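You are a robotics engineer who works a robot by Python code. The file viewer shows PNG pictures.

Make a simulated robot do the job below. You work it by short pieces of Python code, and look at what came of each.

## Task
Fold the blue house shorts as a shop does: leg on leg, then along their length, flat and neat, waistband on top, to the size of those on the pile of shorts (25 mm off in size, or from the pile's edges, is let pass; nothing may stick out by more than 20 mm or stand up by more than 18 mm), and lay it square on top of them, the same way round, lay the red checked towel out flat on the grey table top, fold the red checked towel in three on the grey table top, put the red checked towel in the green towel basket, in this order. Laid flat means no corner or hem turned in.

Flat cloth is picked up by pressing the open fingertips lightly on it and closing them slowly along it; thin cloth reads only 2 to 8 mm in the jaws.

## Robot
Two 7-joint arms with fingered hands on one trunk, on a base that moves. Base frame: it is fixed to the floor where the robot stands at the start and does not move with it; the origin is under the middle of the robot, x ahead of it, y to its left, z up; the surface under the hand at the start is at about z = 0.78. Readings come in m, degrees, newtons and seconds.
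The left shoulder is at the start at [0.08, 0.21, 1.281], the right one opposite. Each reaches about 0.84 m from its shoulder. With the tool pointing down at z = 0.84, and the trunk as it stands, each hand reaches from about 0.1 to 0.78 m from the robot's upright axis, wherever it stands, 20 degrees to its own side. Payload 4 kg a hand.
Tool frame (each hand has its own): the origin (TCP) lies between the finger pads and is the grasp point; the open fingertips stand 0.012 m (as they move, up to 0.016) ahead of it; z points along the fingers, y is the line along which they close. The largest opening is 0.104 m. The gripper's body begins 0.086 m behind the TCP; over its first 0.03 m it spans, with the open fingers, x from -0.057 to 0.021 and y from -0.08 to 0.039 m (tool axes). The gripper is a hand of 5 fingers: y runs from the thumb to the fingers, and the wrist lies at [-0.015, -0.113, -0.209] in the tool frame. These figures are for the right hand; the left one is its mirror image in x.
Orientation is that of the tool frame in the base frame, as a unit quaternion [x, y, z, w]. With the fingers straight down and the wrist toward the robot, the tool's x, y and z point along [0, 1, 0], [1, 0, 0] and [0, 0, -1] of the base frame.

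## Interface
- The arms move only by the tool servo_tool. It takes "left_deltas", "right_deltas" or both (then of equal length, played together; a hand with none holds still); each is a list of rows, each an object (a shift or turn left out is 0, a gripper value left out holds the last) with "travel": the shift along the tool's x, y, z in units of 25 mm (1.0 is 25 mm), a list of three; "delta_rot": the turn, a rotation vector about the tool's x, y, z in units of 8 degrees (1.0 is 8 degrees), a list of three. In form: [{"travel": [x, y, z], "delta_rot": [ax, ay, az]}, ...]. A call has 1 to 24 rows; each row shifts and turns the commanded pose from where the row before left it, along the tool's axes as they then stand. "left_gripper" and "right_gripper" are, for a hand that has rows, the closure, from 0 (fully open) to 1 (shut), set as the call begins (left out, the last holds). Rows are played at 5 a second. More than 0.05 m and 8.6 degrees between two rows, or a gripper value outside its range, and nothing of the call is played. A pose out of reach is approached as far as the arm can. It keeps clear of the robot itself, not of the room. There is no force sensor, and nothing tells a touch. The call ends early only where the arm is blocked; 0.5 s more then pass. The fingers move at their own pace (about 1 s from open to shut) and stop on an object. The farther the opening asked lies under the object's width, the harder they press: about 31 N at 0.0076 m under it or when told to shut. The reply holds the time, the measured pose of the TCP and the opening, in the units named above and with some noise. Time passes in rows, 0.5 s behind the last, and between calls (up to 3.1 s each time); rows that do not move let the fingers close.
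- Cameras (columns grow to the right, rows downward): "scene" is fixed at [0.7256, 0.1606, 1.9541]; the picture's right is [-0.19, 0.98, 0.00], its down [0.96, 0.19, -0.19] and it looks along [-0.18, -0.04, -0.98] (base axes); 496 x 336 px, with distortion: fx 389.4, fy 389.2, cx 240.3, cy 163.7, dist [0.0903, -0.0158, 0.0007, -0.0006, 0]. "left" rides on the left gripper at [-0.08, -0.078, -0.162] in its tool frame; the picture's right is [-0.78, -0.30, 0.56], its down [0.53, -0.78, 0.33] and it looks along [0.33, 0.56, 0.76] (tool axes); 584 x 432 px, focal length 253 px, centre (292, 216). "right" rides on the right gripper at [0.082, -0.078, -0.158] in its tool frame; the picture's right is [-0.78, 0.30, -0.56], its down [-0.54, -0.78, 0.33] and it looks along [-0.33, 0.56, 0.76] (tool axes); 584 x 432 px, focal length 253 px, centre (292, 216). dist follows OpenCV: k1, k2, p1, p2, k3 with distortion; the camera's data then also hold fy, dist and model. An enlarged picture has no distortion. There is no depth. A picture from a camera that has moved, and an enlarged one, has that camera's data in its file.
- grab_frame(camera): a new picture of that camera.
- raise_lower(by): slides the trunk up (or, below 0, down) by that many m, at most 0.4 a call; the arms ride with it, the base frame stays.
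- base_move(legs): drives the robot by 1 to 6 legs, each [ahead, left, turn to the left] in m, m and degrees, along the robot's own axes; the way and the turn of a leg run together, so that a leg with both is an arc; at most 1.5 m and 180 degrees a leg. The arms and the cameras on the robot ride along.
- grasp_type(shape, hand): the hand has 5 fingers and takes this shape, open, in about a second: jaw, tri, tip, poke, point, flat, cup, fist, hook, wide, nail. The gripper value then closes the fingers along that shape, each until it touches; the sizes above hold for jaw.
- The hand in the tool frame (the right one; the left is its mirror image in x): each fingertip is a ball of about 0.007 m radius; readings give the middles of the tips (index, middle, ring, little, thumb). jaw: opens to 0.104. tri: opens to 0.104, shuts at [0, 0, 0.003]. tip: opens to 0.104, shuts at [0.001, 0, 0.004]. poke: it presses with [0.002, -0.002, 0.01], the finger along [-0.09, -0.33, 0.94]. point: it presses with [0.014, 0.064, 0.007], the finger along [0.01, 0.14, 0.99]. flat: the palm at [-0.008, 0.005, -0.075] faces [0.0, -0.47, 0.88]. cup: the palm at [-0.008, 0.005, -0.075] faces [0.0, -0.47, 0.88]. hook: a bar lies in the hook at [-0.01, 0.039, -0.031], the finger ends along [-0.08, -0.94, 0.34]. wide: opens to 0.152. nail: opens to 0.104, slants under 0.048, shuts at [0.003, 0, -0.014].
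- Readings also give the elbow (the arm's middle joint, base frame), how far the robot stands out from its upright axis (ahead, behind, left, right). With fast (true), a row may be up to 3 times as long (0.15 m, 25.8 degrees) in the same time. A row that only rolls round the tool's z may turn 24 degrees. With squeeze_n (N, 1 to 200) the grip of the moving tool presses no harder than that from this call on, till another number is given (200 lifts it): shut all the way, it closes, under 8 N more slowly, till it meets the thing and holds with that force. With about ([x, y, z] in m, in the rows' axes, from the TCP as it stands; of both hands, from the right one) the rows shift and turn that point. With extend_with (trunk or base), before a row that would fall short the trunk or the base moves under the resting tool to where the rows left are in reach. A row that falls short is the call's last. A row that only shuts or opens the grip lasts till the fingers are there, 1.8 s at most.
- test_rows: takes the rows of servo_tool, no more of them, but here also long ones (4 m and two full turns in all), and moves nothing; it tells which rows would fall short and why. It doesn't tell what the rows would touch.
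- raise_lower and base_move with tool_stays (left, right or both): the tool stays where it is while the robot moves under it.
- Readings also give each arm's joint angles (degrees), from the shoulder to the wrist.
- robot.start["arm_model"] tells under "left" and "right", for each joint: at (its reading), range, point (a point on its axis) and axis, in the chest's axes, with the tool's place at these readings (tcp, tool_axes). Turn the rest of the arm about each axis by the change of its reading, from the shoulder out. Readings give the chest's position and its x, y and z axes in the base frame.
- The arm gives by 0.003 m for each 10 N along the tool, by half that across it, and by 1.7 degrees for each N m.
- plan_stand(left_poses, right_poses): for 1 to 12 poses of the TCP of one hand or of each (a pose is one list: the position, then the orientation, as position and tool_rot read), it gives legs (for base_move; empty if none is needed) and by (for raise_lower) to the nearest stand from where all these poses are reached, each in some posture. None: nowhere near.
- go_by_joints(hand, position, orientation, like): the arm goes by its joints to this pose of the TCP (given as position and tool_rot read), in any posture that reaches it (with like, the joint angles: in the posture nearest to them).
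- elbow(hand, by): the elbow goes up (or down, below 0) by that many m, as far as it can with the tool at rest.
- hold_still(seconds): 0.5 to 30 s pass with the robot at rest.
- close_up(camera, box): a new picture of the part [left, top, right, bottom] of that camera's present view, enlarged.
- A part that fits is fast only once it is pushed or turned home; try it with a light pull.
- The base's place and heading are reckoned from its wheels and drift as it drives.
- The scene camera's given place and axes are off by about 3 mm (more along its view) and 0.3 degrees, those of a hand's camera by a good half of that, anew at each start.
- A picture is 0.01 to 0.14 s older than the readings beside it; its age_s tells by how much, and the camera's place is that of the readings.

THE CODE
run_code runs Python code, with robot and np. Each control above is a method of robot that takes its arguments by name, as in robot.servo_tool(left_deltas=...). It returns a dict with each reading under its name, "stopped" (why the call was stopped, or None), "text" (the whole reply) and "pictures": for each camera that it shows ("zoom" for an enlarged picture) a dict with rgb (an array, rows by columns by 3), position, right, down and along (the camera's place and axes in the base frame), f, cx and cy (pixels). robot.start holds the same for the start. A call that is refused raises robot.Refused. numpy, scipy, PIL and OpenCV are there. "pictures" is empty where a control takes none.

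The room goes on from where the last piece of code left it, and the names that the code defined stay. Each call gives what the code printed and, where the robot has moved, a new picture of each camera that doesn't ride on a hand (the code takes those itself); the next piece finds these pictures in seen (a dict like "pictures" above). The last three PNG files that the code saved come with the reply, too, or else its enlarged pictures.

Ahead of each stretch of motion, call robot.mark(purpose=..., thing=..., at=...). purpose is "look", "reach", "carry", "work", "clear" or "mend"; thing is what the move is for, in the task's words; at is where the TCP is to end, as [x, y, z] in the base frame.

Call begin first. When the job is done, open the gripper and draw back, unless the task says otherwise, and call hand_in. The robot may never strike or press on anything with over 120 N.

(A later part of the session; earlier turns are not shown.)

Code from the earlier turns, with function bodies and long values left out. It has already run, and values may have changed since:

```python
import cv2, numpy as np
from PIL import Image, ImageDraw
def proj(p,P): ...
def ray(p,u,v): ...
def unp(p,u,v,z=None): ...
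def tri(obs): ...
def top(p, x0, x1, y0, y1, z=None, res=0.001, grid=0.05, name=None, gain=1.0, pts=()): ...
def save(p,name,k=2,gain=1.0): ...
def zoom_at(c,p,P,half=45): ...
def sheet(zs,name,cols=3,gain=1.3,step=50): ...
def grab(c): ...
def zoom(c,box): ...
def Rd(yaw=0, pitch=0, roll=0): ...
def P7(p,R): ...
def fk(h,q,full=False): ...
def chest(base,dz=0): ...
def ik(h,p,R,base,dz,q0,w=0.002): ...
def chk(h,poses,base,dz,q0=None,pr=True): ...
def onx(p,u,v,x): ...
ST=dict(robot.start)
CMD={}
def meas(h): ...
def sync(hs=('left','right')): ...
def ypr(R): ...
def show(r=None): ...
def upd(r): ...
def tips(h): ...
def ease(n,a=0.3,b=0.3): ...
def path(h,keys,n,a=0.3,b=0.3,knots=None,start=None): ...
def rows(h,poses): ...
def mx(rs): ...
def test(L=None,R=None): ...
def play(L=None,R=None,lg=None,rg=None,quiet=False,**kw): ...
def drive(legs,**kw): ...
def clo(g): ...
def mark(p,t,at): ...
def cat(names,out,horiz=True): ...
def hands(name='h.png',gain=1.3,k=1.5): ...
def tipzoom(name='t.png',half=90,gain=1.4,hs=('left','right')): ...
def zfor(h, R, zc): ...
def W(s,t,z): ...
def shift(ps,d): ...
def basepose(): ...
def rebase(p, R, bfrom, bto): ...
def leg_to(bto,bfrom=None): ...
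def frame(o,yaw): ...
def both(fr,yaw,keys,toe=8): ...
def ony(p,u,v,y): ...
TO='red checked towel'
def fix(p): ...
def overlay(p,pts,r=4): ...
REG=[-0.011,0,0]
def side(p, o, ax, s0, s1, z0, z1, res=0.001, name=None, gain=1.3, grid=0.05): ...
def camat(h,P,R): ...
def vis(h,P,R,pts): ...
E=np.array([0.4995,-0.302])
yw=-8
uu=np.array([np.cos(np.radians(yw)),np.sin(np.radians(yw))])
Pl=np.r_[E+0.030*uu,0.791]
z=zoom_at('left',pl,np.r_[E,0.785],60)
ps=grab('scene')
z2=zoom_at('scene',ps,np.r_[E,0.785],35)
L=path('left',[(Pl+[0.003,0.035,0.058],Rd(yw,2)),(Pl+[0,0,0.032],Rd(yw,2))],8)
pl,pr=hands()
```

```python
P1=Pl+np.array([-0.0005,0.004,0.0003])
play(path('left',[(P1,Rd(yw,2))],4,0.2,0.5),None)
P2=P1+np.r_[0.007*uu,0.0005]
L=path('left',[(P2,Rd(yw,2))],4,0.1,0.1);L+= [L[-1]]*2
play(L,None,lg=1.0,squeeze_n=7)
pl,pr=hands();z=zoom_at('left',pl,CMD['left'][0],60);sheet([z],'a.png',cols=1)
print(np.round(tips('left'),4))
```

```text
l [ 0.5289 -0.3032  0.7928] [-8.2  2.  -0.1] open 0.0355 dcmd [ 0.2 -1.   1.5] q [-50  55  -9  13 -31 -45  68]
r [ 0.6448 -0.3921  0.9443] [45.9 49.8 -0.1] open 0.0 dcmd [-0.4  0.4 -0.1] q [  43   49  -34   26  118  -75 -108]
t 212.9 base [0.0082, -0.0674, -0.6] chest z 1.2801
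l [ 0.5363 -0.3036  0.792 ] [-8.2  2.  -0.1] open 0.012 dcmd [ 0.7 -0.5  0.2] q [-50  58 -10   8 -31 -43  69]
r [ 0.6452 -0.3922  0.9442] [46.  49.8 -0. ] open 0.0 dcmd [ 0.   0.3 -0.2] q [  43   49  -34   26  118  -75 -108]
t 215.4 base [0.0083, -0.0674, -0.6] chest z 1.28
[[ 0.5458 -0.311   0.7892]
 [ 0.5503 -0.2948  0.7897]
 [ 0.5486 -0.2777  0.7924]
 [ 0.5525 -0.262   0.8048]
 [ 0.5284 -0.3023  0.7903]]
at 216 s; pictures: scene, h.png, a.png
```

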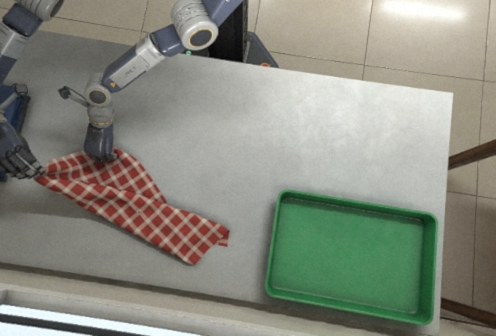

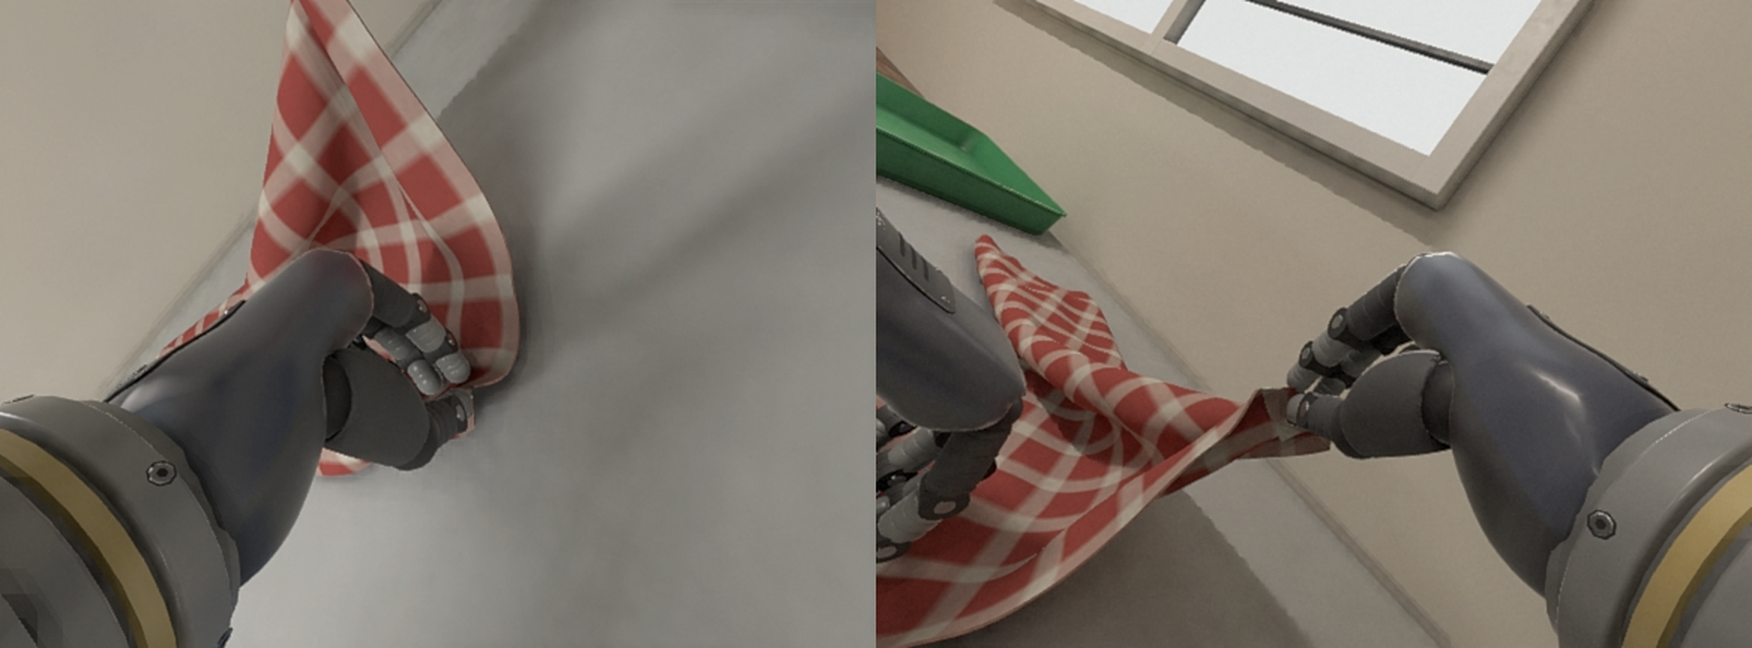

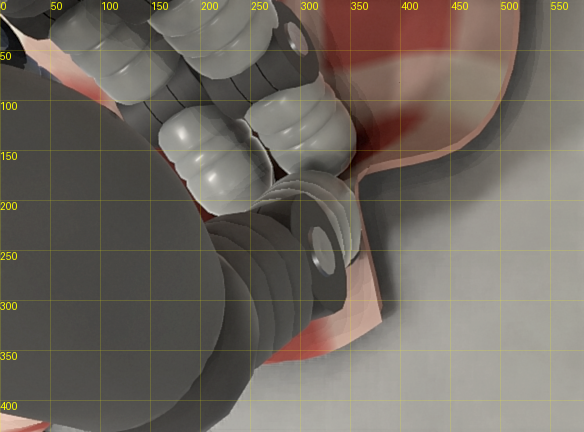

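```python
r=robot.grab_frame(camera='left');print({k:v for k,v in r.items() if k not in('pictures','text')})
pl=fix(r['pictures']['left']);z=zoom_at('left',pl,CMD['left'][0],45)
pr=grab('right');ps=grab('scene');z2=zoom_at('scene',ps,CMD['left'][0],35)
sheet([z,z2],'a.png',cols=2,gain=1.6)
```

```text
{'stopped': None, 'taken': ''}
at 216 s; pictures: a.png
```

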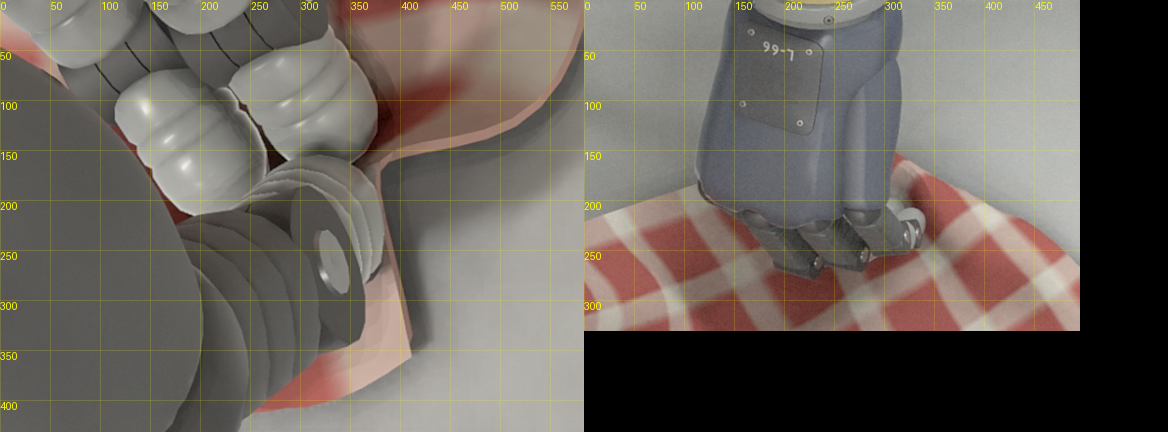

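```python
mark('mend',TO,Pl)
Ph=Pl+[-0.004,0.003,0.022]
play(path('left',[(CMD['left'][0]+[-0.002,0,0.012],Rd(yw,2)),(Ph,Rd(yw,2))],3,0.2,0.3),None,quiet=True)
r=upd(robot.raise_lower(by=-0.05,tool_stays='both'));show(r)
play([CMD['left']]*2,None,lg=clo(0.04))
pl=grab('left');top(pl,0.44,0.64,-0.40,-0.20,res=0.0003,name='b.png',gain=1.4,grid=0.02,pts=tips('left'))
z=zoom_at('left',pl,np.r_[E,0.785],60);sheet([z],'a.png',cols=1)
print(np.round(tips('left'),4))
```

```text
l [ 0.5255 -0.3027  0.8139] [-8.2  2.  -0.1] open 0.0 dcmd [0.3 0.5 0.9] q [-50  50  -6  36 -27 -60  56]
r [ 0.6455 -0.3923  0.9451] [45.9 49.8 -0.1] open 0.0 dcmd [0.3 0.2 0.7] q [ 47  48 -36  39 115 -72 -97]
t 219.1 base [0.0083, -0.0674, -0.6] chest z 1.2302
l [ 0.5255 -0.3028  0.8136] [-8.2  2.  -0.1] open 0.0382 dcmd [0.3 0.4 0.6] q [-50  50  -6  36 -27 -60  56]
r [ 0.6455 -0.3921  0.9446] [46.  49.8 -0. ] open 0.0 dcmd [0.3 0.4 0.2] q [ 47  48 -36  39 115 -72 -98]
t 220.6 base [0.0083, -0.0674, -0.6] chest z 1.2302
[[ 0.5519 -0.3126  0.8104]
 [ 0.554  -0.2958  0.8102]
 [ 0.5556 -0.2788  0.8147]
 [ 0.56   -0.2648  0.828 ]
 [ 0.4978 -0.2985  0.8101]]
at 221 s; pictures: scene, b.png, a.png
```

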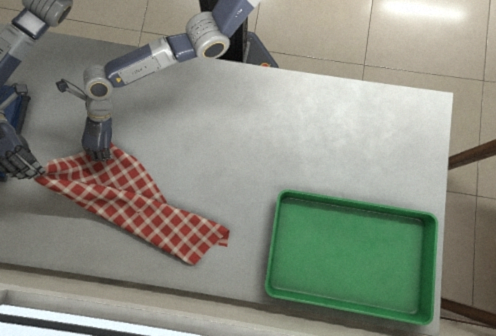

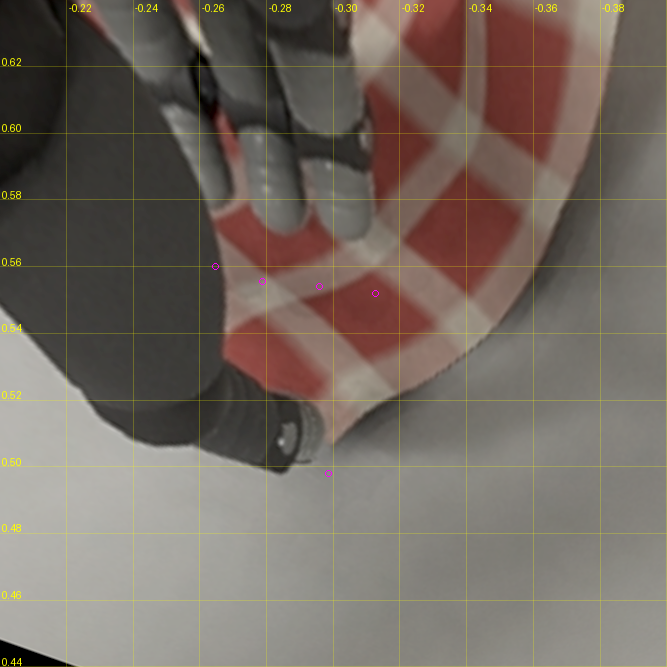

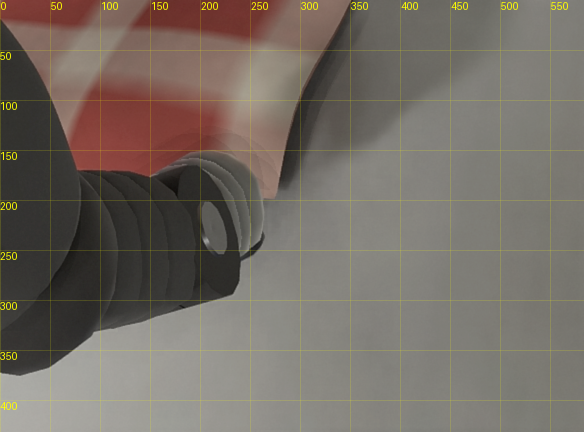

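```python
P1=np.array([0.5350,-0.3025,0.7903])
mark('reach',TO,P1)
play(path('left',[(P1+[0,0,0.008],Rd(yw,2)),(P1,Rd(yw,2))],4,0.2,0.5),None)
P2=P1+np.r_[0.004*uu,0.0]
L=path('left',[(P2,Rd(yw,2))],4,0.1,0.1);L+= [L[-1]]*3
play(L,None,lg=1.0,squeeze_n=7)
pl=grab('left');z=zoom_at('left',pl,CMD['left'][0],60);sheet([z],'a.png',cols=1)
print(np.round(tips('left'),4))
```

```text
l [ 0.5359 -0.3031  0.7939] [-8.2  2.1 -0.2] open 0.0385 dcmd [ 0.9 -0.6  3.6] q [-49  52  -7  28 -28 -55  58]
r [ 0.6449 -0.3918  0.9449] [45.9 49.8 -0.1] open 0.0 dcmd [-0.3  0.7  0.5] q [ 47  48 -36  39 115 -72 -98]
t 221.6 base [0.0083, -0.0674, -0.6] chest z 1.2304
l [ 0.5405 -0.3044  0.7941] [-8.2  2.2 -0.2] open 0.0 dcmd [ 1.5 -1.3  3.8] q [-49  54  -7  26 -28 -54  59]
r [ 0.6451 -0.3922  0.9446] [45.9 49.8 -0.1] open 0.0 dcmd [-0.1  0.3  0.2] q [ 47  48 -36  39 115 -72 -98]
t 223.8 base [0.0083, -0.0674, -0.6] chest z 1.2302
[[ 0.543  -0.3122  0.7891]
 [ 0.5427 -0.2935  0.7903]
 [ 0.5448 -0.2761  0.7943]
 [ 0.5482 -0.2622  0.8068]
 [ 0.5321 -0.3029  0.7903]]
at 224 s; pictures: scene, a.png
```

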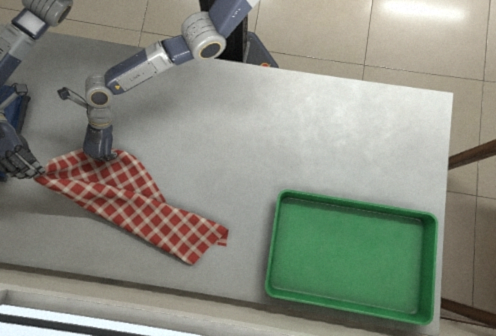

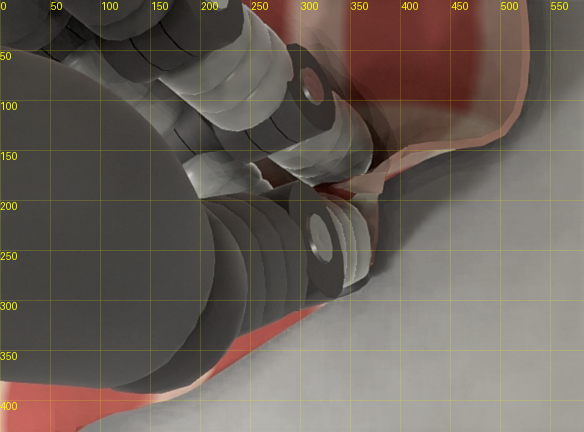

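```python
KL=[([0.535,-0.29,0.85],Rd(-12,10)),([0.54,-0.14,1.04],Rd(-35,45)),([0.60,0.052,1.36],Rd(-42,75))]
KR=[([0.635,-0.39,0.97],Rd(46,51)),([0.60,-0.335,1.09],Rd(44,58)),([0.60,-0.193,1.36],Rd(38,75))]
kn=[0,0.10,0.48,1]
L=path('left',KL,26,0.25,0.25,knots=kn);Rr=path('right',KR,26,0.25,0.25,knots=kn)
print(np.round([np.linalg.norm(a[0]-b[0]) for a,b in zip(L,Rr)],2))
print(np.round([np.linalg.norm(camat('left',*a)['position']-camat('right',*b)['position']) for a,b in zip(L,Rr)],2))
t=test(L[:24],Rr[:24])
```

```text
[0.21 0.2  0.2  0.19 0.19 0.18 0.18 0.18 0.18 0.19 0.2  0.21 0.21 0.22 0.22 0.23 0.23 0.24 0.24 0.24 0.24 0.24 0.24 0.24 0.24 0.24]
[0.1  0.1  0.11 0.11 0.12 0.14 0.16 0.18 0.21 0.24 0.26 0.29 0.3  0.31 0.32 0.33 0.34 0.34 0.34 0.35 0.35 0.35 0.35 0.35 0.35 0.35]
L max (np.float64(0.038), np.float64(5.6))
R max (np.float64(0.032), np.float64(1.8))
every row is in reach
left fingertips at the last pose, as now bent (base frame): [[0.596, 0.037, 1.35], [0.608, 0.052, 1.347], [0.615, 0.067, 1.348], [0.617, 0.086, 1.353], [0.598, 0.045, 1.338]]
right fingertips at the last pose, as now bent (base frame): [[0.599, -0.189, 1.353], [0.612, -0.203, 1.351], [0.617, -0.22, 1.349], [0.618, -0.24, 1.354], [0.601, -0.198, 1.339]]
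at 224 s; pictures: scene
```

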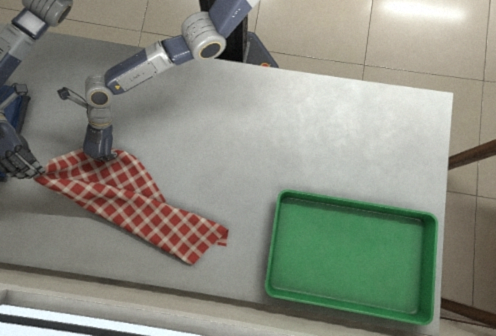

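```python
mark('carry',TO,[0.60,0.052,1.36])
play(path('left',KL[:1],5,0.3,0.2),path('right',KR[:1],5,0.3,0.2),lg=1.0,rg=1.0,squeeze_n=15)
pl,pr=hands();z=zoom_at('left',pl,CMD['left'][0],70);sheet([z],'a.png',cols=1)
```

```text
l [ 0.5353 -0.2893  0.8506] [-12.2  10.    0. ] open 0.0 dcmd [0.3 0.7 0.6] q [-47  43  -9  51 -29 -60  51]
r [ 0.6349 -0.3896  0.97  ] [45.9 51.2 -0.1] open 0.0 dcmd [-0.1  0.4  0. ] q [ 50  46 -36  46 114 -72 -93]
t 225.3 base [0.0083, -0.0674, -0.6] chest z 1.2302
at 226 s; pictures: scene, h.png, a.png
```

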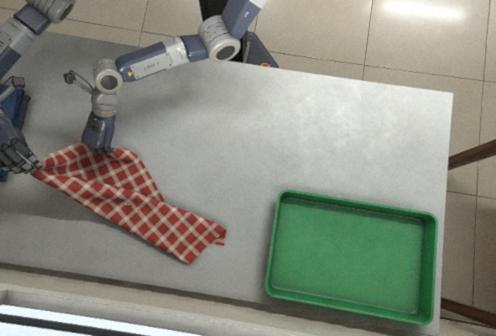

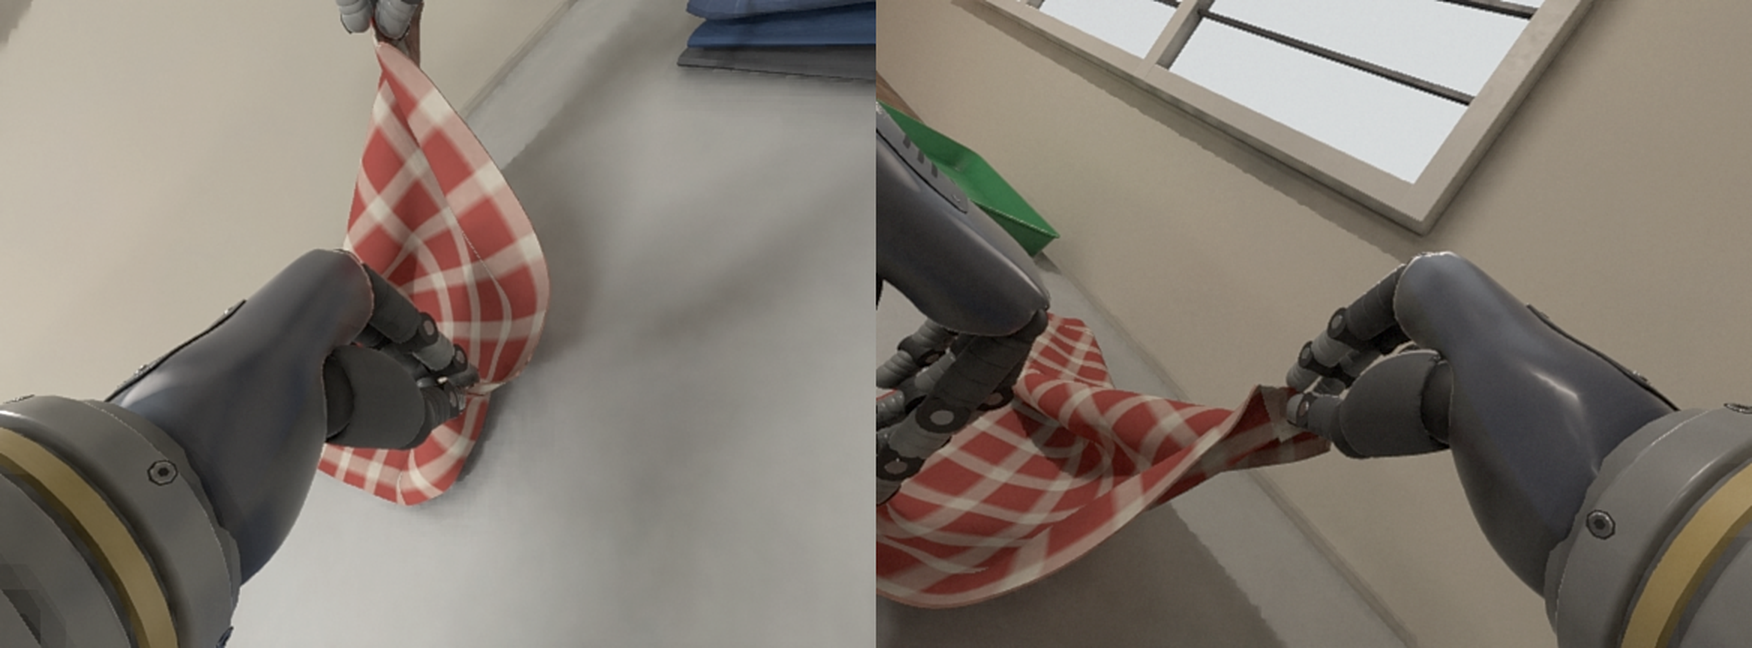

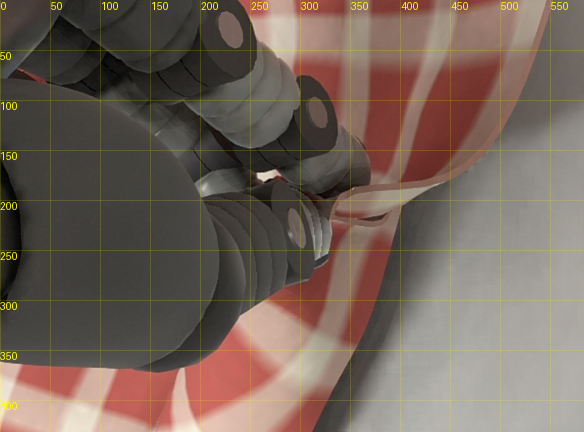

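```python
kn=[0,0.42,1]
L=path('left',KL[1:],22,0.2,0.3,knots=kn);Rr=path('right',KR[1:],22,0.2,0.3,knots=kn)
t=test(L,Rr)
if 'every row is in reach' in t:
    play(L,Rr)
    pl,pr=hands()
```

```text
L max (np.float64(0.04), np.float64(6.0))
R max (np.float64(0.033), np.float64(1.9))
every row is in reach
left fingertips at the last pose, as now bent (base frame): [[0.598, 0.043, 1.362], [0.611, 0.058, 1.361], [0.619, 0.073, 1.36], [0.621, 0.092, 1.365], [0.602, 0.053, 1.357]]
right fingertips at the last pose, as now bent (base frame): [[0.599, -0.183, 1.364], [0.611, -0.196, 1.363], [0.616, -0.214, 1.361], [0.617, -0.233, 1.366], [0.601, -0.191, 1.351]]
l [0.6001 0.0522 1.362 ] [-43.5  75.3   1.1] open 0.0 dcmd [0.1 0.2 2. ] q [ 11  53   3  99  68 -56 -30]
r [ 0.599  -0.1891  1.3615] [37.7 75.4  0.5] open 0.0 dcmd [-1.   3.9  1.5] q [ 41  62 -40 101  74 -26 -10]
t 230.3 base [0.0083, -0.0674, -0.6] chest z 1.2301
at 230 s; pictures: scene, h.png
```

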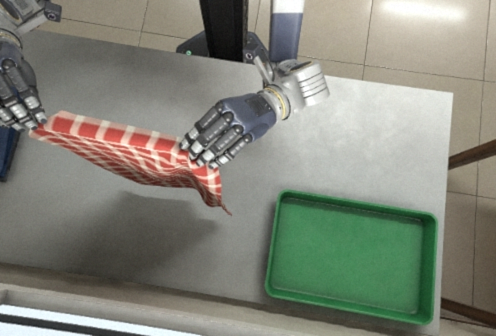

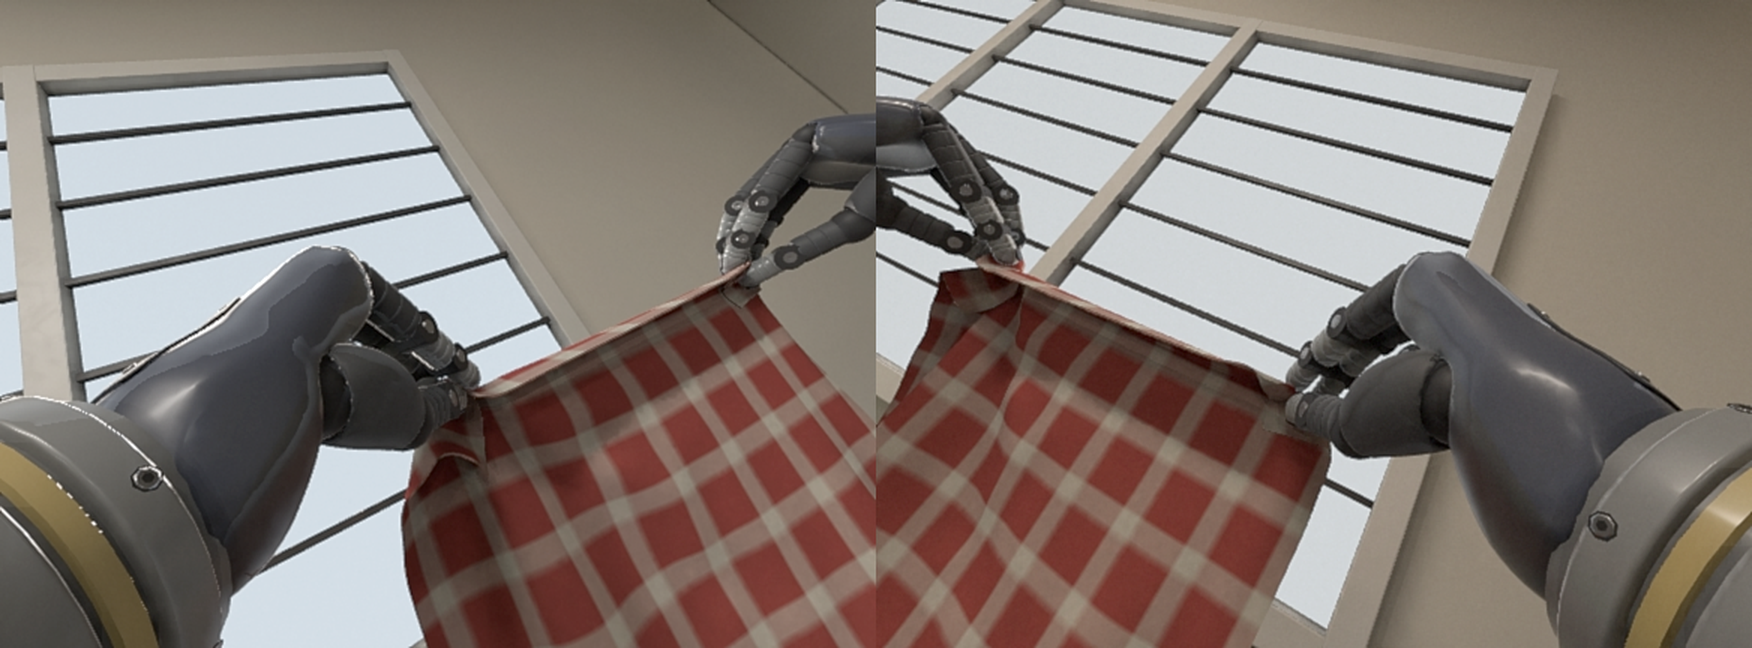

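```python
zs2=zoom('scene',[20,90,250,246]);z3=zoom('scene',[150,130,250,230])
za=zoom('right',[20,140,150,236]);zb=zoom('left',[440,140,560,229])
sheet([zs2,z3,za,zb],'a.png',cols=2,gain=1.5)
```

```text
at 233 s; pictures: a.png
```

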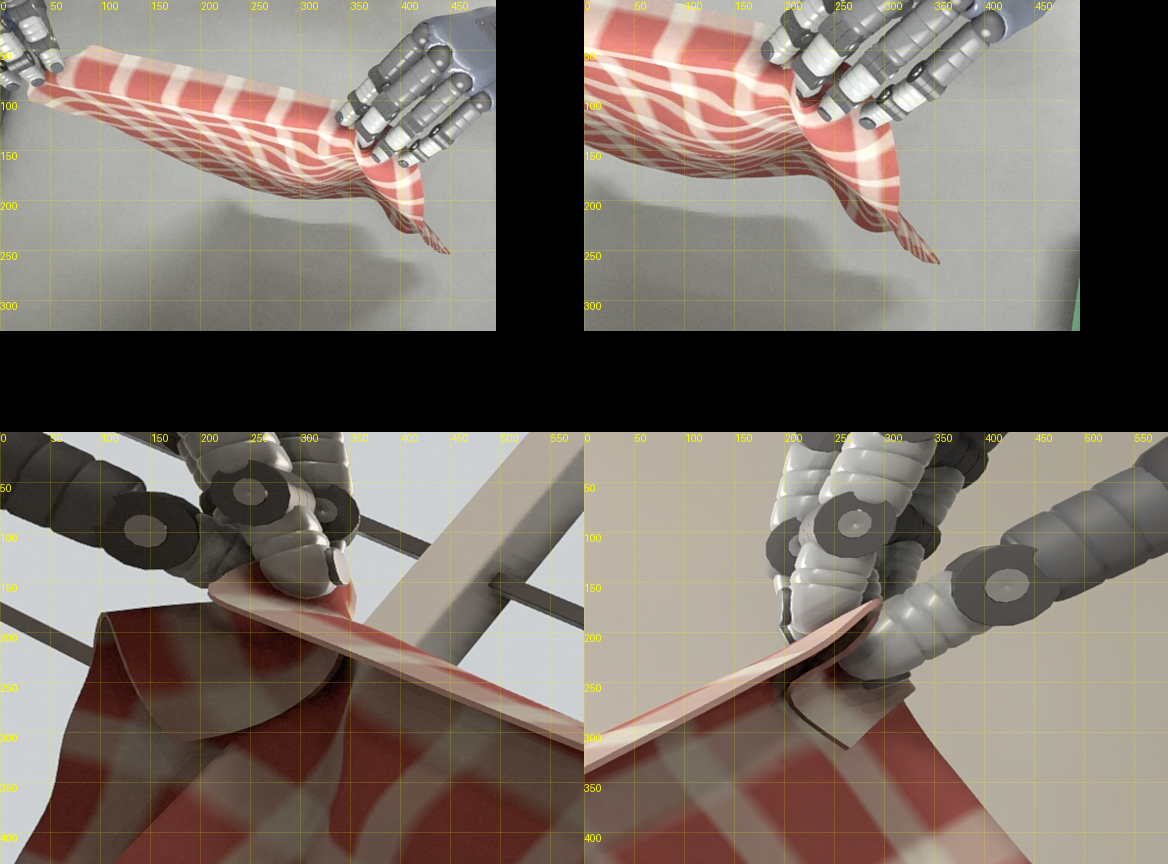

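```python
print(tri([(pl,398/1.5,50/1.5),(pr,(1553-876)/1.5,68/1.5)]))
print(tri([(pl,388/1.5,64/1.5),(pr,(1528-876)/1.5,80/1.5)]))
yl,yr=0.049,-0.186
def pair(x,z,pit,yawl,yawr,dy=0): return (([x,yl+dy,z],Rd(yawl,pit)),([x,yr-dy,z],Rd(yawr,pit)))
K=[pair(0.84,1.345,75,-35,30),pair(0.80,1.305,75,-35,30),pair(0.56,1.085,55,-45,38),pair(0.35,0.885,25,-52,43),pair(0.285,0.815,6,-54,45),pair(0.283,0.795,2,-54,45)]
for dz in (-0.05,0.03):
    print('dz',dz)
    _=chk('left',[k[0] for k in K],basepose(),dz,ST['left_joint angles'])
    _=chk('right',[k[1] for k in K],basepose(),dz,ST['right_joint angles'])
t=test([k[0] for k in K],[k[1] for k in K])
```

```text
(array([ 0.8701, -0.2709,  2.1196]), [0.00045910186029415173, 0.0004591018602940921])
(array([ 0.881 , -0.2385,  2.0941]), [0.0003350612457858981, 0.00033506124578595143])
dz -0.05
l [0.84  0.049 1.345] err 0.000 0.0 marg 25 [  3.  83.  11.  27.  90. -40. -86.] [0.39 0.15 1.17]
l [0.8   0.049 1.305] err 0.000 0.0 marg 46 [  2.  68.  11.  48.  83. -41. -76.] [0.36 0.14 1.1 ]
l [0.56  0.049 1.085] err 0.000 0.0 marg 45 [ 10.  19.   7. 102.  74. -66. -57.] [0.17 0.15 0.94]
l [0.35  0.049 0.885] err 0.000 0.0 marg 27 [ -3. -23.  20. 120.  64. -73. -70.] [-0.04  0.14  0.96]
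l [0.285 0.049 0.815] err 0.000 0.0 marg 25 [ -8. -32.  11. 122.  43. -68. -62.] [-0.08  0.16  0.98]
l [0.283 0.049 0.795] err 0.000 0.0 marg 27 [-10. -30.  10. 120.  37. -67. -58.] [-0.08  0.17  0.98]
r [ 0.84  -0.186  1.345] err 0.000 0.0 marg 30 [ 19.  93. -80.  32.  35.  22.  53.] [ 0.36 -0.4   1.24]
r [ 0.8   -0.186  1.305] err 0.000 0.0 marg 41 [ 28.  83. -69.  52.  32.  14.  42.] [ 0.34 -0.43  1.18]
r [ 0.56  -0.186  1.085] err 0.000 0.0 marg 37 [ 70.  63. -98. 107.  26.   1.  36.] [ 0.15 -0.54  1.1 ]
r [ 0.35  -0.186  0.885] err 0.000 0.0 marg 5 [  92.   68. -142.  123.  -23.  -10.   66.] [ 0.06 -0.56  1.13]
r [ 0.285 -0.186  0.815] err 0.002 0.6 marg 0 [  96.   58. -147.  124.   16.  -31.   18.] [ 0.05 -0.54  1.08]
r [ 0.283 -0.186  0.795] err 0.001 0.2 marg 0 [  91.   56. -147.  121.   13.  -35.   24.] [ 0.07 -0.54  1.08]
dz 0.03
l [0.84  0.049 1.345] err 0.000 0.0 marg 27 [  1.  74.  21.  29.  90. -44. -96.] [0.37 0.14 1.21]
l [0.8   0.049 1.305] err 0.000 0.0 marg 45 [ -3.  61.  22.  47.  86. -46. -89.] [0.34 0.12 1.15]
l [0.56  0.049 1.085] err 0.000 0.0 marg 51 [ -1.  12.  20.  94.  80. -64. -74.] [0.14 0.13 1.01]
l [0.35  0.049 0.885] err 0.000 0.0 marg 41 [ -5. -24.  18. 106.  70. -63. -84.] [-0.05  0.15  1.05]
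l [0.285 0.049 0.815] err 0.000 0.0 marg 35 [ -5. -31.   8. 107.  47. -57. -74.] [-0.08  0.16  1.06]
l [0.283 0.049 0.795] err 0.000 0.0 marg 37 [ -5. -29.   6. 104.  41. -56. -70.] [-0.07  0.16  1.06]
r [ 0.84  -0.186  1.345] err 0.000 0.0 marg 32 [  3.  71.   0.  34. 108. -33. -97.] [ 0.36 -0.3   1.19]
r [ 0.8   -0.186  1.305] err 0.000 0.0 marg 48 [  1.  58.   7.  50.  96. -34. -89.] [ 0.33 -0.28  1.14]
r [ 0.56  -0.186  1.085] err 0.000 0.0 marg 49 [  5.   8.   8.  98.  79. -52. -71.] [ 0.11 -0.28  1.01]
r [ 0.35  -0.186  0.885] err 0.000 0.0 marg 38 [  3. -28.   9. 109.  67. -55. -81.] [-0.07 -0.27  1.06]
r [ 0.285 -0.186  0.815] err 0.000 0.0 marg 33 [  4. -33.   1. 108.  42. -52. -70.] [-0.09 -0.26  1.07]
r [ 0.283 -0.186  0.795] err 0.000 0.0 marg 35 [  3. -31.  -1. 105.  36. -52. -65.] [-0.09 -0.27  1.06]
L max (np.float64(0.326), np.float64(30.8))
R max (np.float64(0.326), np.float64(30.4))
every row is in reach
left fingertips at the last pose, as now bent (base frame): [[0.279, 0.041, 0.79], [0.294, 0.055, 0.792], [0.307, 0.066, 0.795], [0.32, 0.074, 0.807], [0.285, 0.053, 0.793]]
right fingertips at the last pose, as now bent (base frame): [[0.282, -0.175, 0.791], [0.294, -0.189, 0.79], [0.303, -0.204, 0.795], [0.315, -0.214, 0.807], [0.278, -0.191, 0.791]]
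at 233 s; pictures: scene
```

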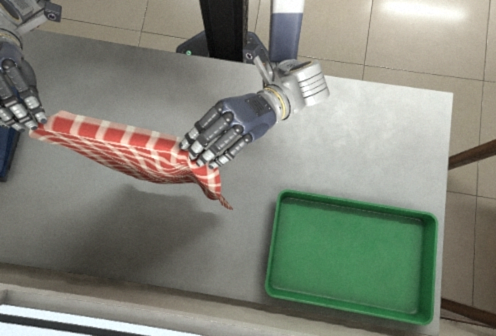

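```python
yl,yr=0.047,-0.187
k=pair(0.825,1.35,75,-36,31)
L=path('left',[k[0]],12,0.35,0.5);Rr=path('right',[k[1]],12,0.35,0.5)
t=test(L,Rr)
if 'every row is in reach' in t:
    mark('carry',TO,k[0][0])
    play(L,Rr)
    pl,pr=hands()
```

```text
L max (np.float64(0.032), np.float64(0.9))
R max (np.float64(0.032), np.float64(1.0))
every row is in reach
left fingertips at the last pose, as now bent (base frame): [[0.825, 0.036, 1.353], [0.834, 0.054, 1.351], [0.842, 0.069, 1.351], [0.842, 0.088, 1.356], [0.828, 0.048, 1.348]]
right fingertips at the last pose, as now bent (base frame): [[0.825, -0.177, 1.355], [0.835, -0.192, 1.354], [0.839, -0.21, 1.351], [0.837, -0.229, 1.356], [0.826, -0.186, 1.341]]
l [0.8256 0.0469 1.351 ] [-36.2  75.1   0.1] open 0.0 dcmd [ 0.6 -0.1  1. ] q [  3  79  10  37  85 -41 -77]
r [ 0.8253 -0.1871  1.3508] [30.3 75.   0.6] open 0.0 dcmd [ 0.3 -0.1  0.8] q [ 10  78 -19  40 109 -26 -76]
t 236.7 base [0.0083, -0.0674, -0.6] chest z 1.2302
at 237 s; pictures: scene, h.png
```

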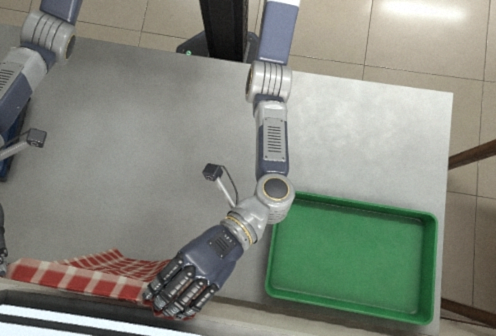

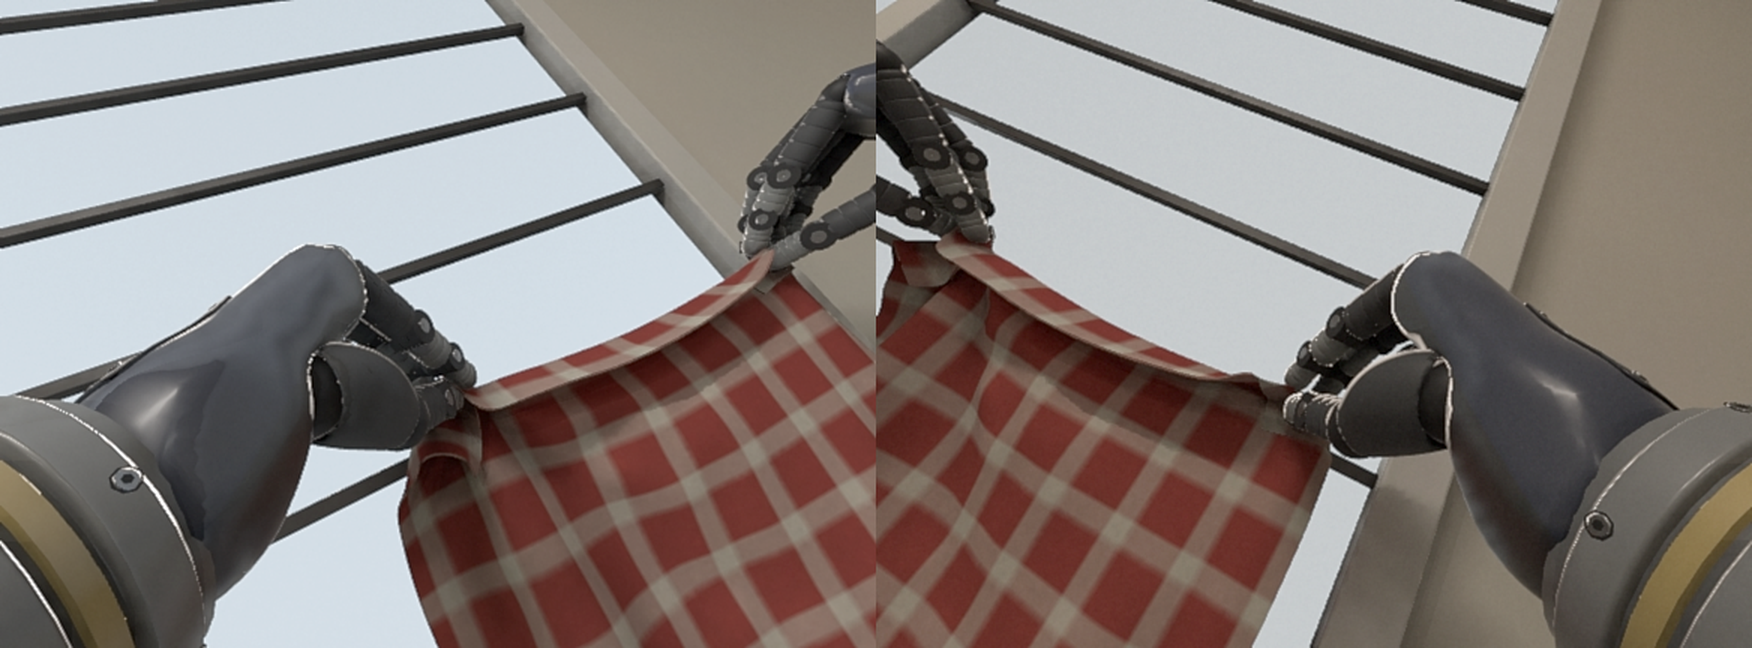

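```python
zs2=zoom('scene',[60,215,220,323]);sheet([zs2],'a.png',cols=1,gain=1.4)
save(zs2,'a.png',2,1.4)
ps=grab('scene')
for z in (0.80,0.83,0.86): print(z,np.round(unp(ps,113,249,z),3))
print(np.round(proj(ps,np.array([[0.825,-0.187,1.35],[0.825,0.047,1.35],[0.825,-0.22,0.82],[0.825,0.09,0.82]])),1))
```

```text
0.8 [ 0.82  -0.198  0.8  ]
0.83 [ 0.817 -0.189  0.83 ]
0.86 [ 0.815 -0.18   0.86 ]
[[ -3.3 266. ]
 [155.5 294.8]
 [102.5 249.7]
 [211.  270.4]]
at 238 s; pictures: a.png
```

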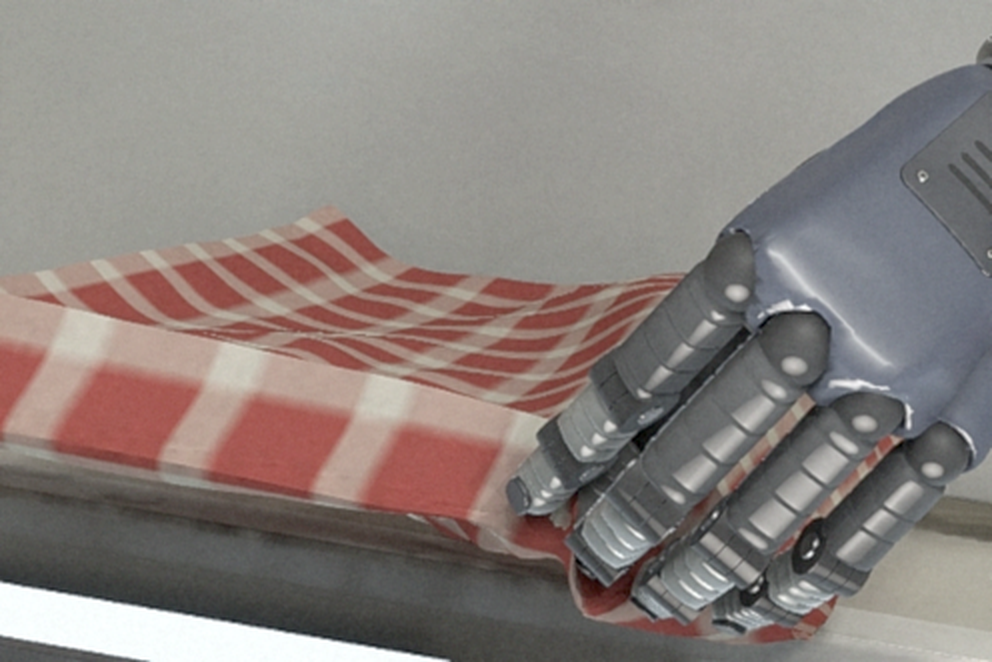

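```python
K=[pair(0.802,1.318,74,-36,31),pair(0.72,1.252,68,-39,33),pair(0.52,1.065,50,-46,39),pair(0.305,0.85,16,-53,44)]
L=path('left',[k[0] for k in K],24,0.2,0.2);Rr=path('right',[k[1] for k in K],24,0.2,0.2)
t=test(L,Rr)
if 'every row is in reach' in t:
    mark('work',TO,[0.27,yl,0.795])
    play(L,Rr)
    pl,pr=hands()
    zs2=zoom('scene',[40,40,320,300]);top(zs2,0.18,0.92,-0.35,0.25,res=0.001,name='b.png',gain=1.2)
```

```text
L max (np.float64(0.038), np.float64(4.3))
R max (np.float64(0.038), np.float64(4.2))
every row is in reach
left fingertips at the last pose, as now bent (base frame): [[0.302, 0.038, 0.846], [0.317, 0.052, 0.847], [0.329, 0.064, 0.85], [0.34, 0.074, 0.862], [0.307, 0.05, 0.847]]
right fingertips at the last pose, as now bent (base frame): [[0.304, -0.176, 0.848], [0.316, -0.189, 0.846], [0.324, -0.205, 0.85], [0.334, -0.217, 0.862], [0.3, -0.191, 0.844]]
l [0.3039 0.0471 0.8497] [-53.1  15.9  -0.3] open 0.0 dcmd [-1.1  0.1 -0.3] q [ 15 -30   4 124  52 -77 -75]
r [ 0.3045 -0.1832  0.8519] [44.  16.5  0. ] open 0.0 dcmd [-0.5  3.8  1.9] q [ 73 -43 -26 126  36 -93 -97]
t 243.3 base [0.0083, -0.0674, -0.6] chest z 1.2303
at 244 s; pictures: scene, h.png, b.png
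```

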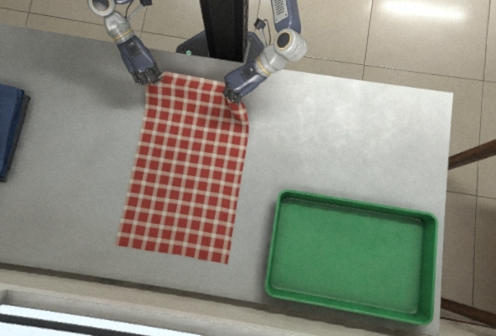

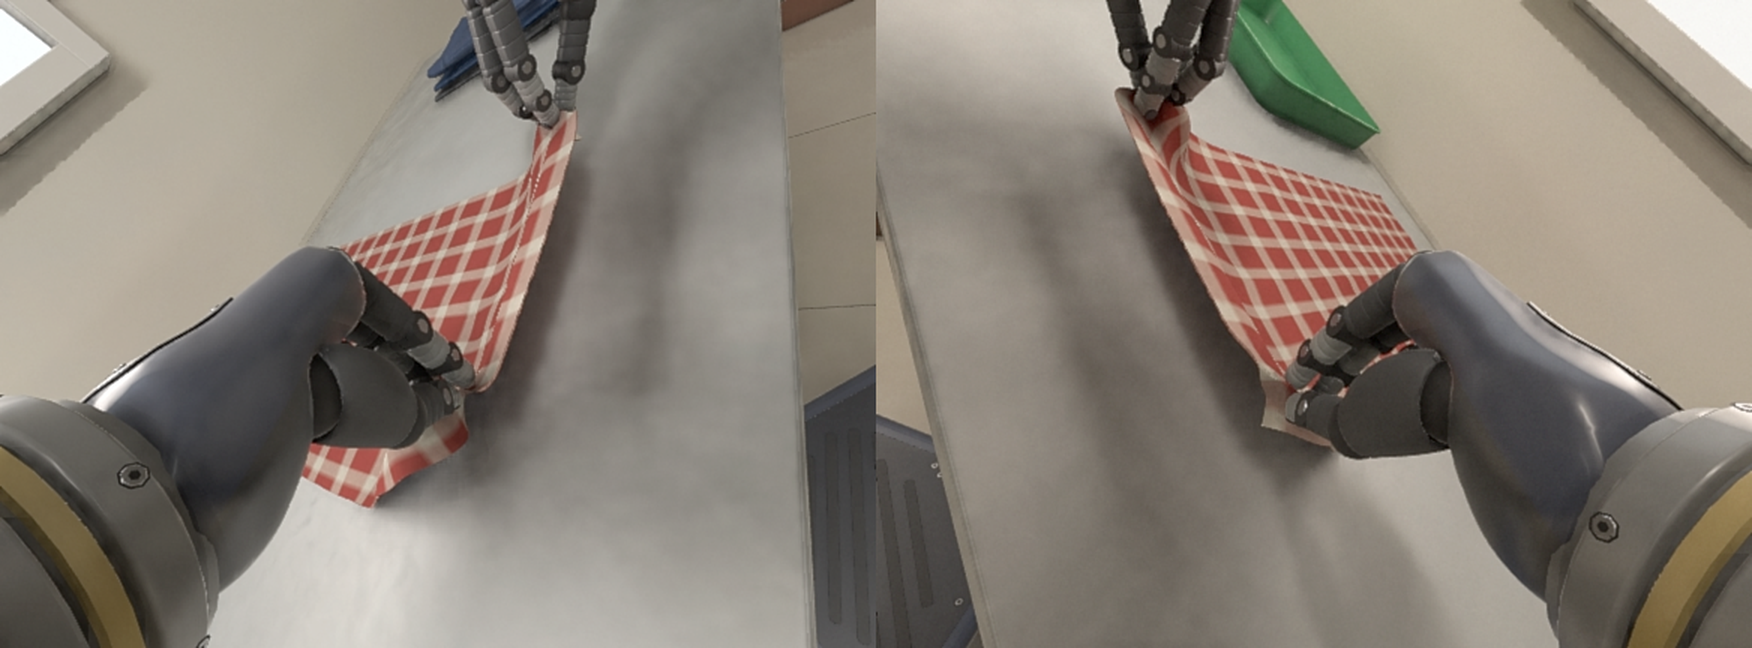

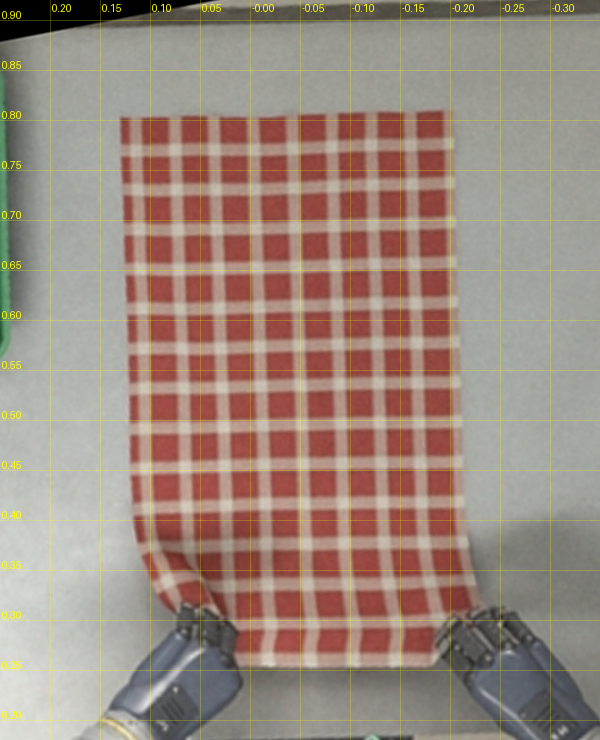

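```python
za=zoom('left',[180,220,350,346]);zb=zoom('right',[130,30,260,126]);zc=zoom('scene',[200,65,280,135]);zd=zoom('left',[330,40,420,106])
sheet([za,zb,zc,zd],'a.png',cols=2,gain=1.5)
```

```text
at 244 s; pictures: a.png
```

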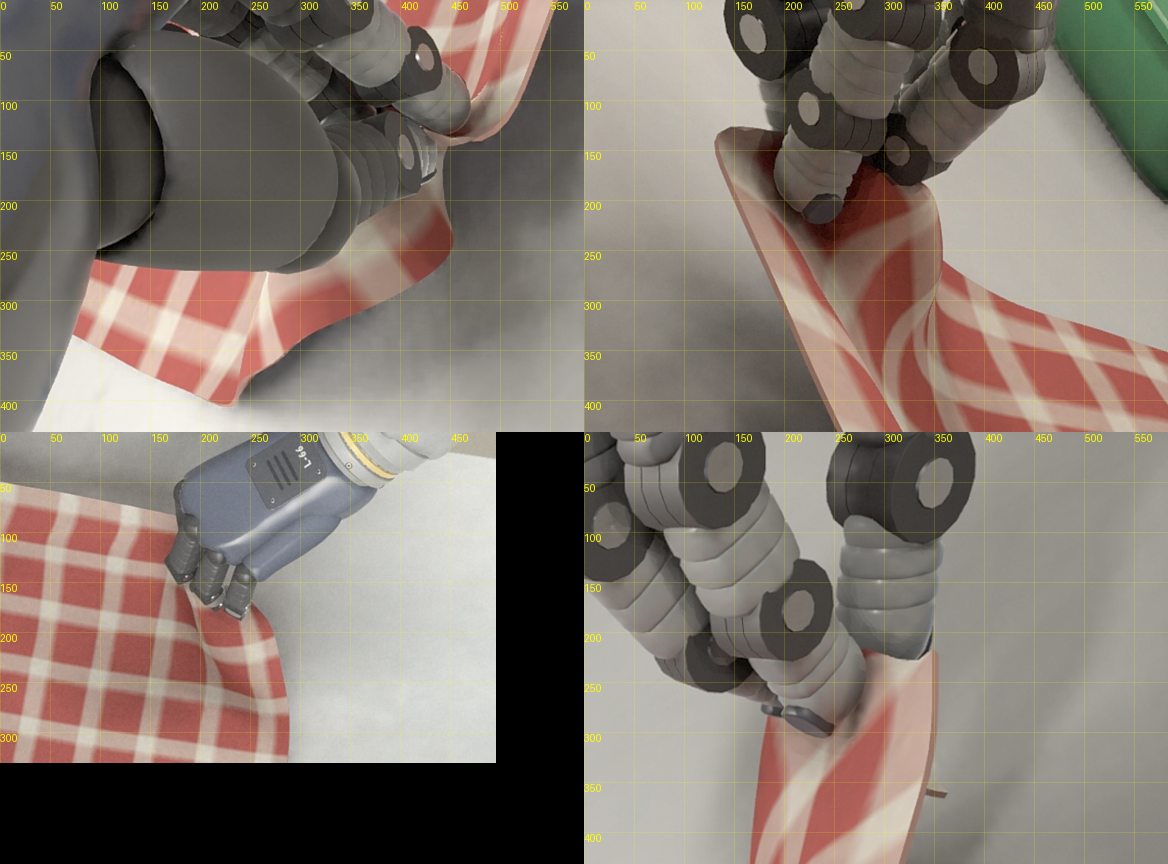

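```python
print(REG)
top(pl,0.22,0.62,-0.28,0.18,res=0.0008,name='a.png',gain=1.3)
top(pr,0.22,0.62,-0.28,0.18,res=0.0008,name='b.png',gain=1.3)
top(zs2,0.22,0.62,-0.28,0.18,res=0.0008,name='c.png',gain=1.3)
I=Image.new('RGB',(575*3,500))
for i,n in enumerate('abc'): I.paste(Image.open(n+'.png'),(575*i,0))
I.save('d.png')
import os
for n in 'abc': os.remove(n+'.png')
```

```text
[-0.011, 0, 0]
at 244 s; pictures: d.png
```

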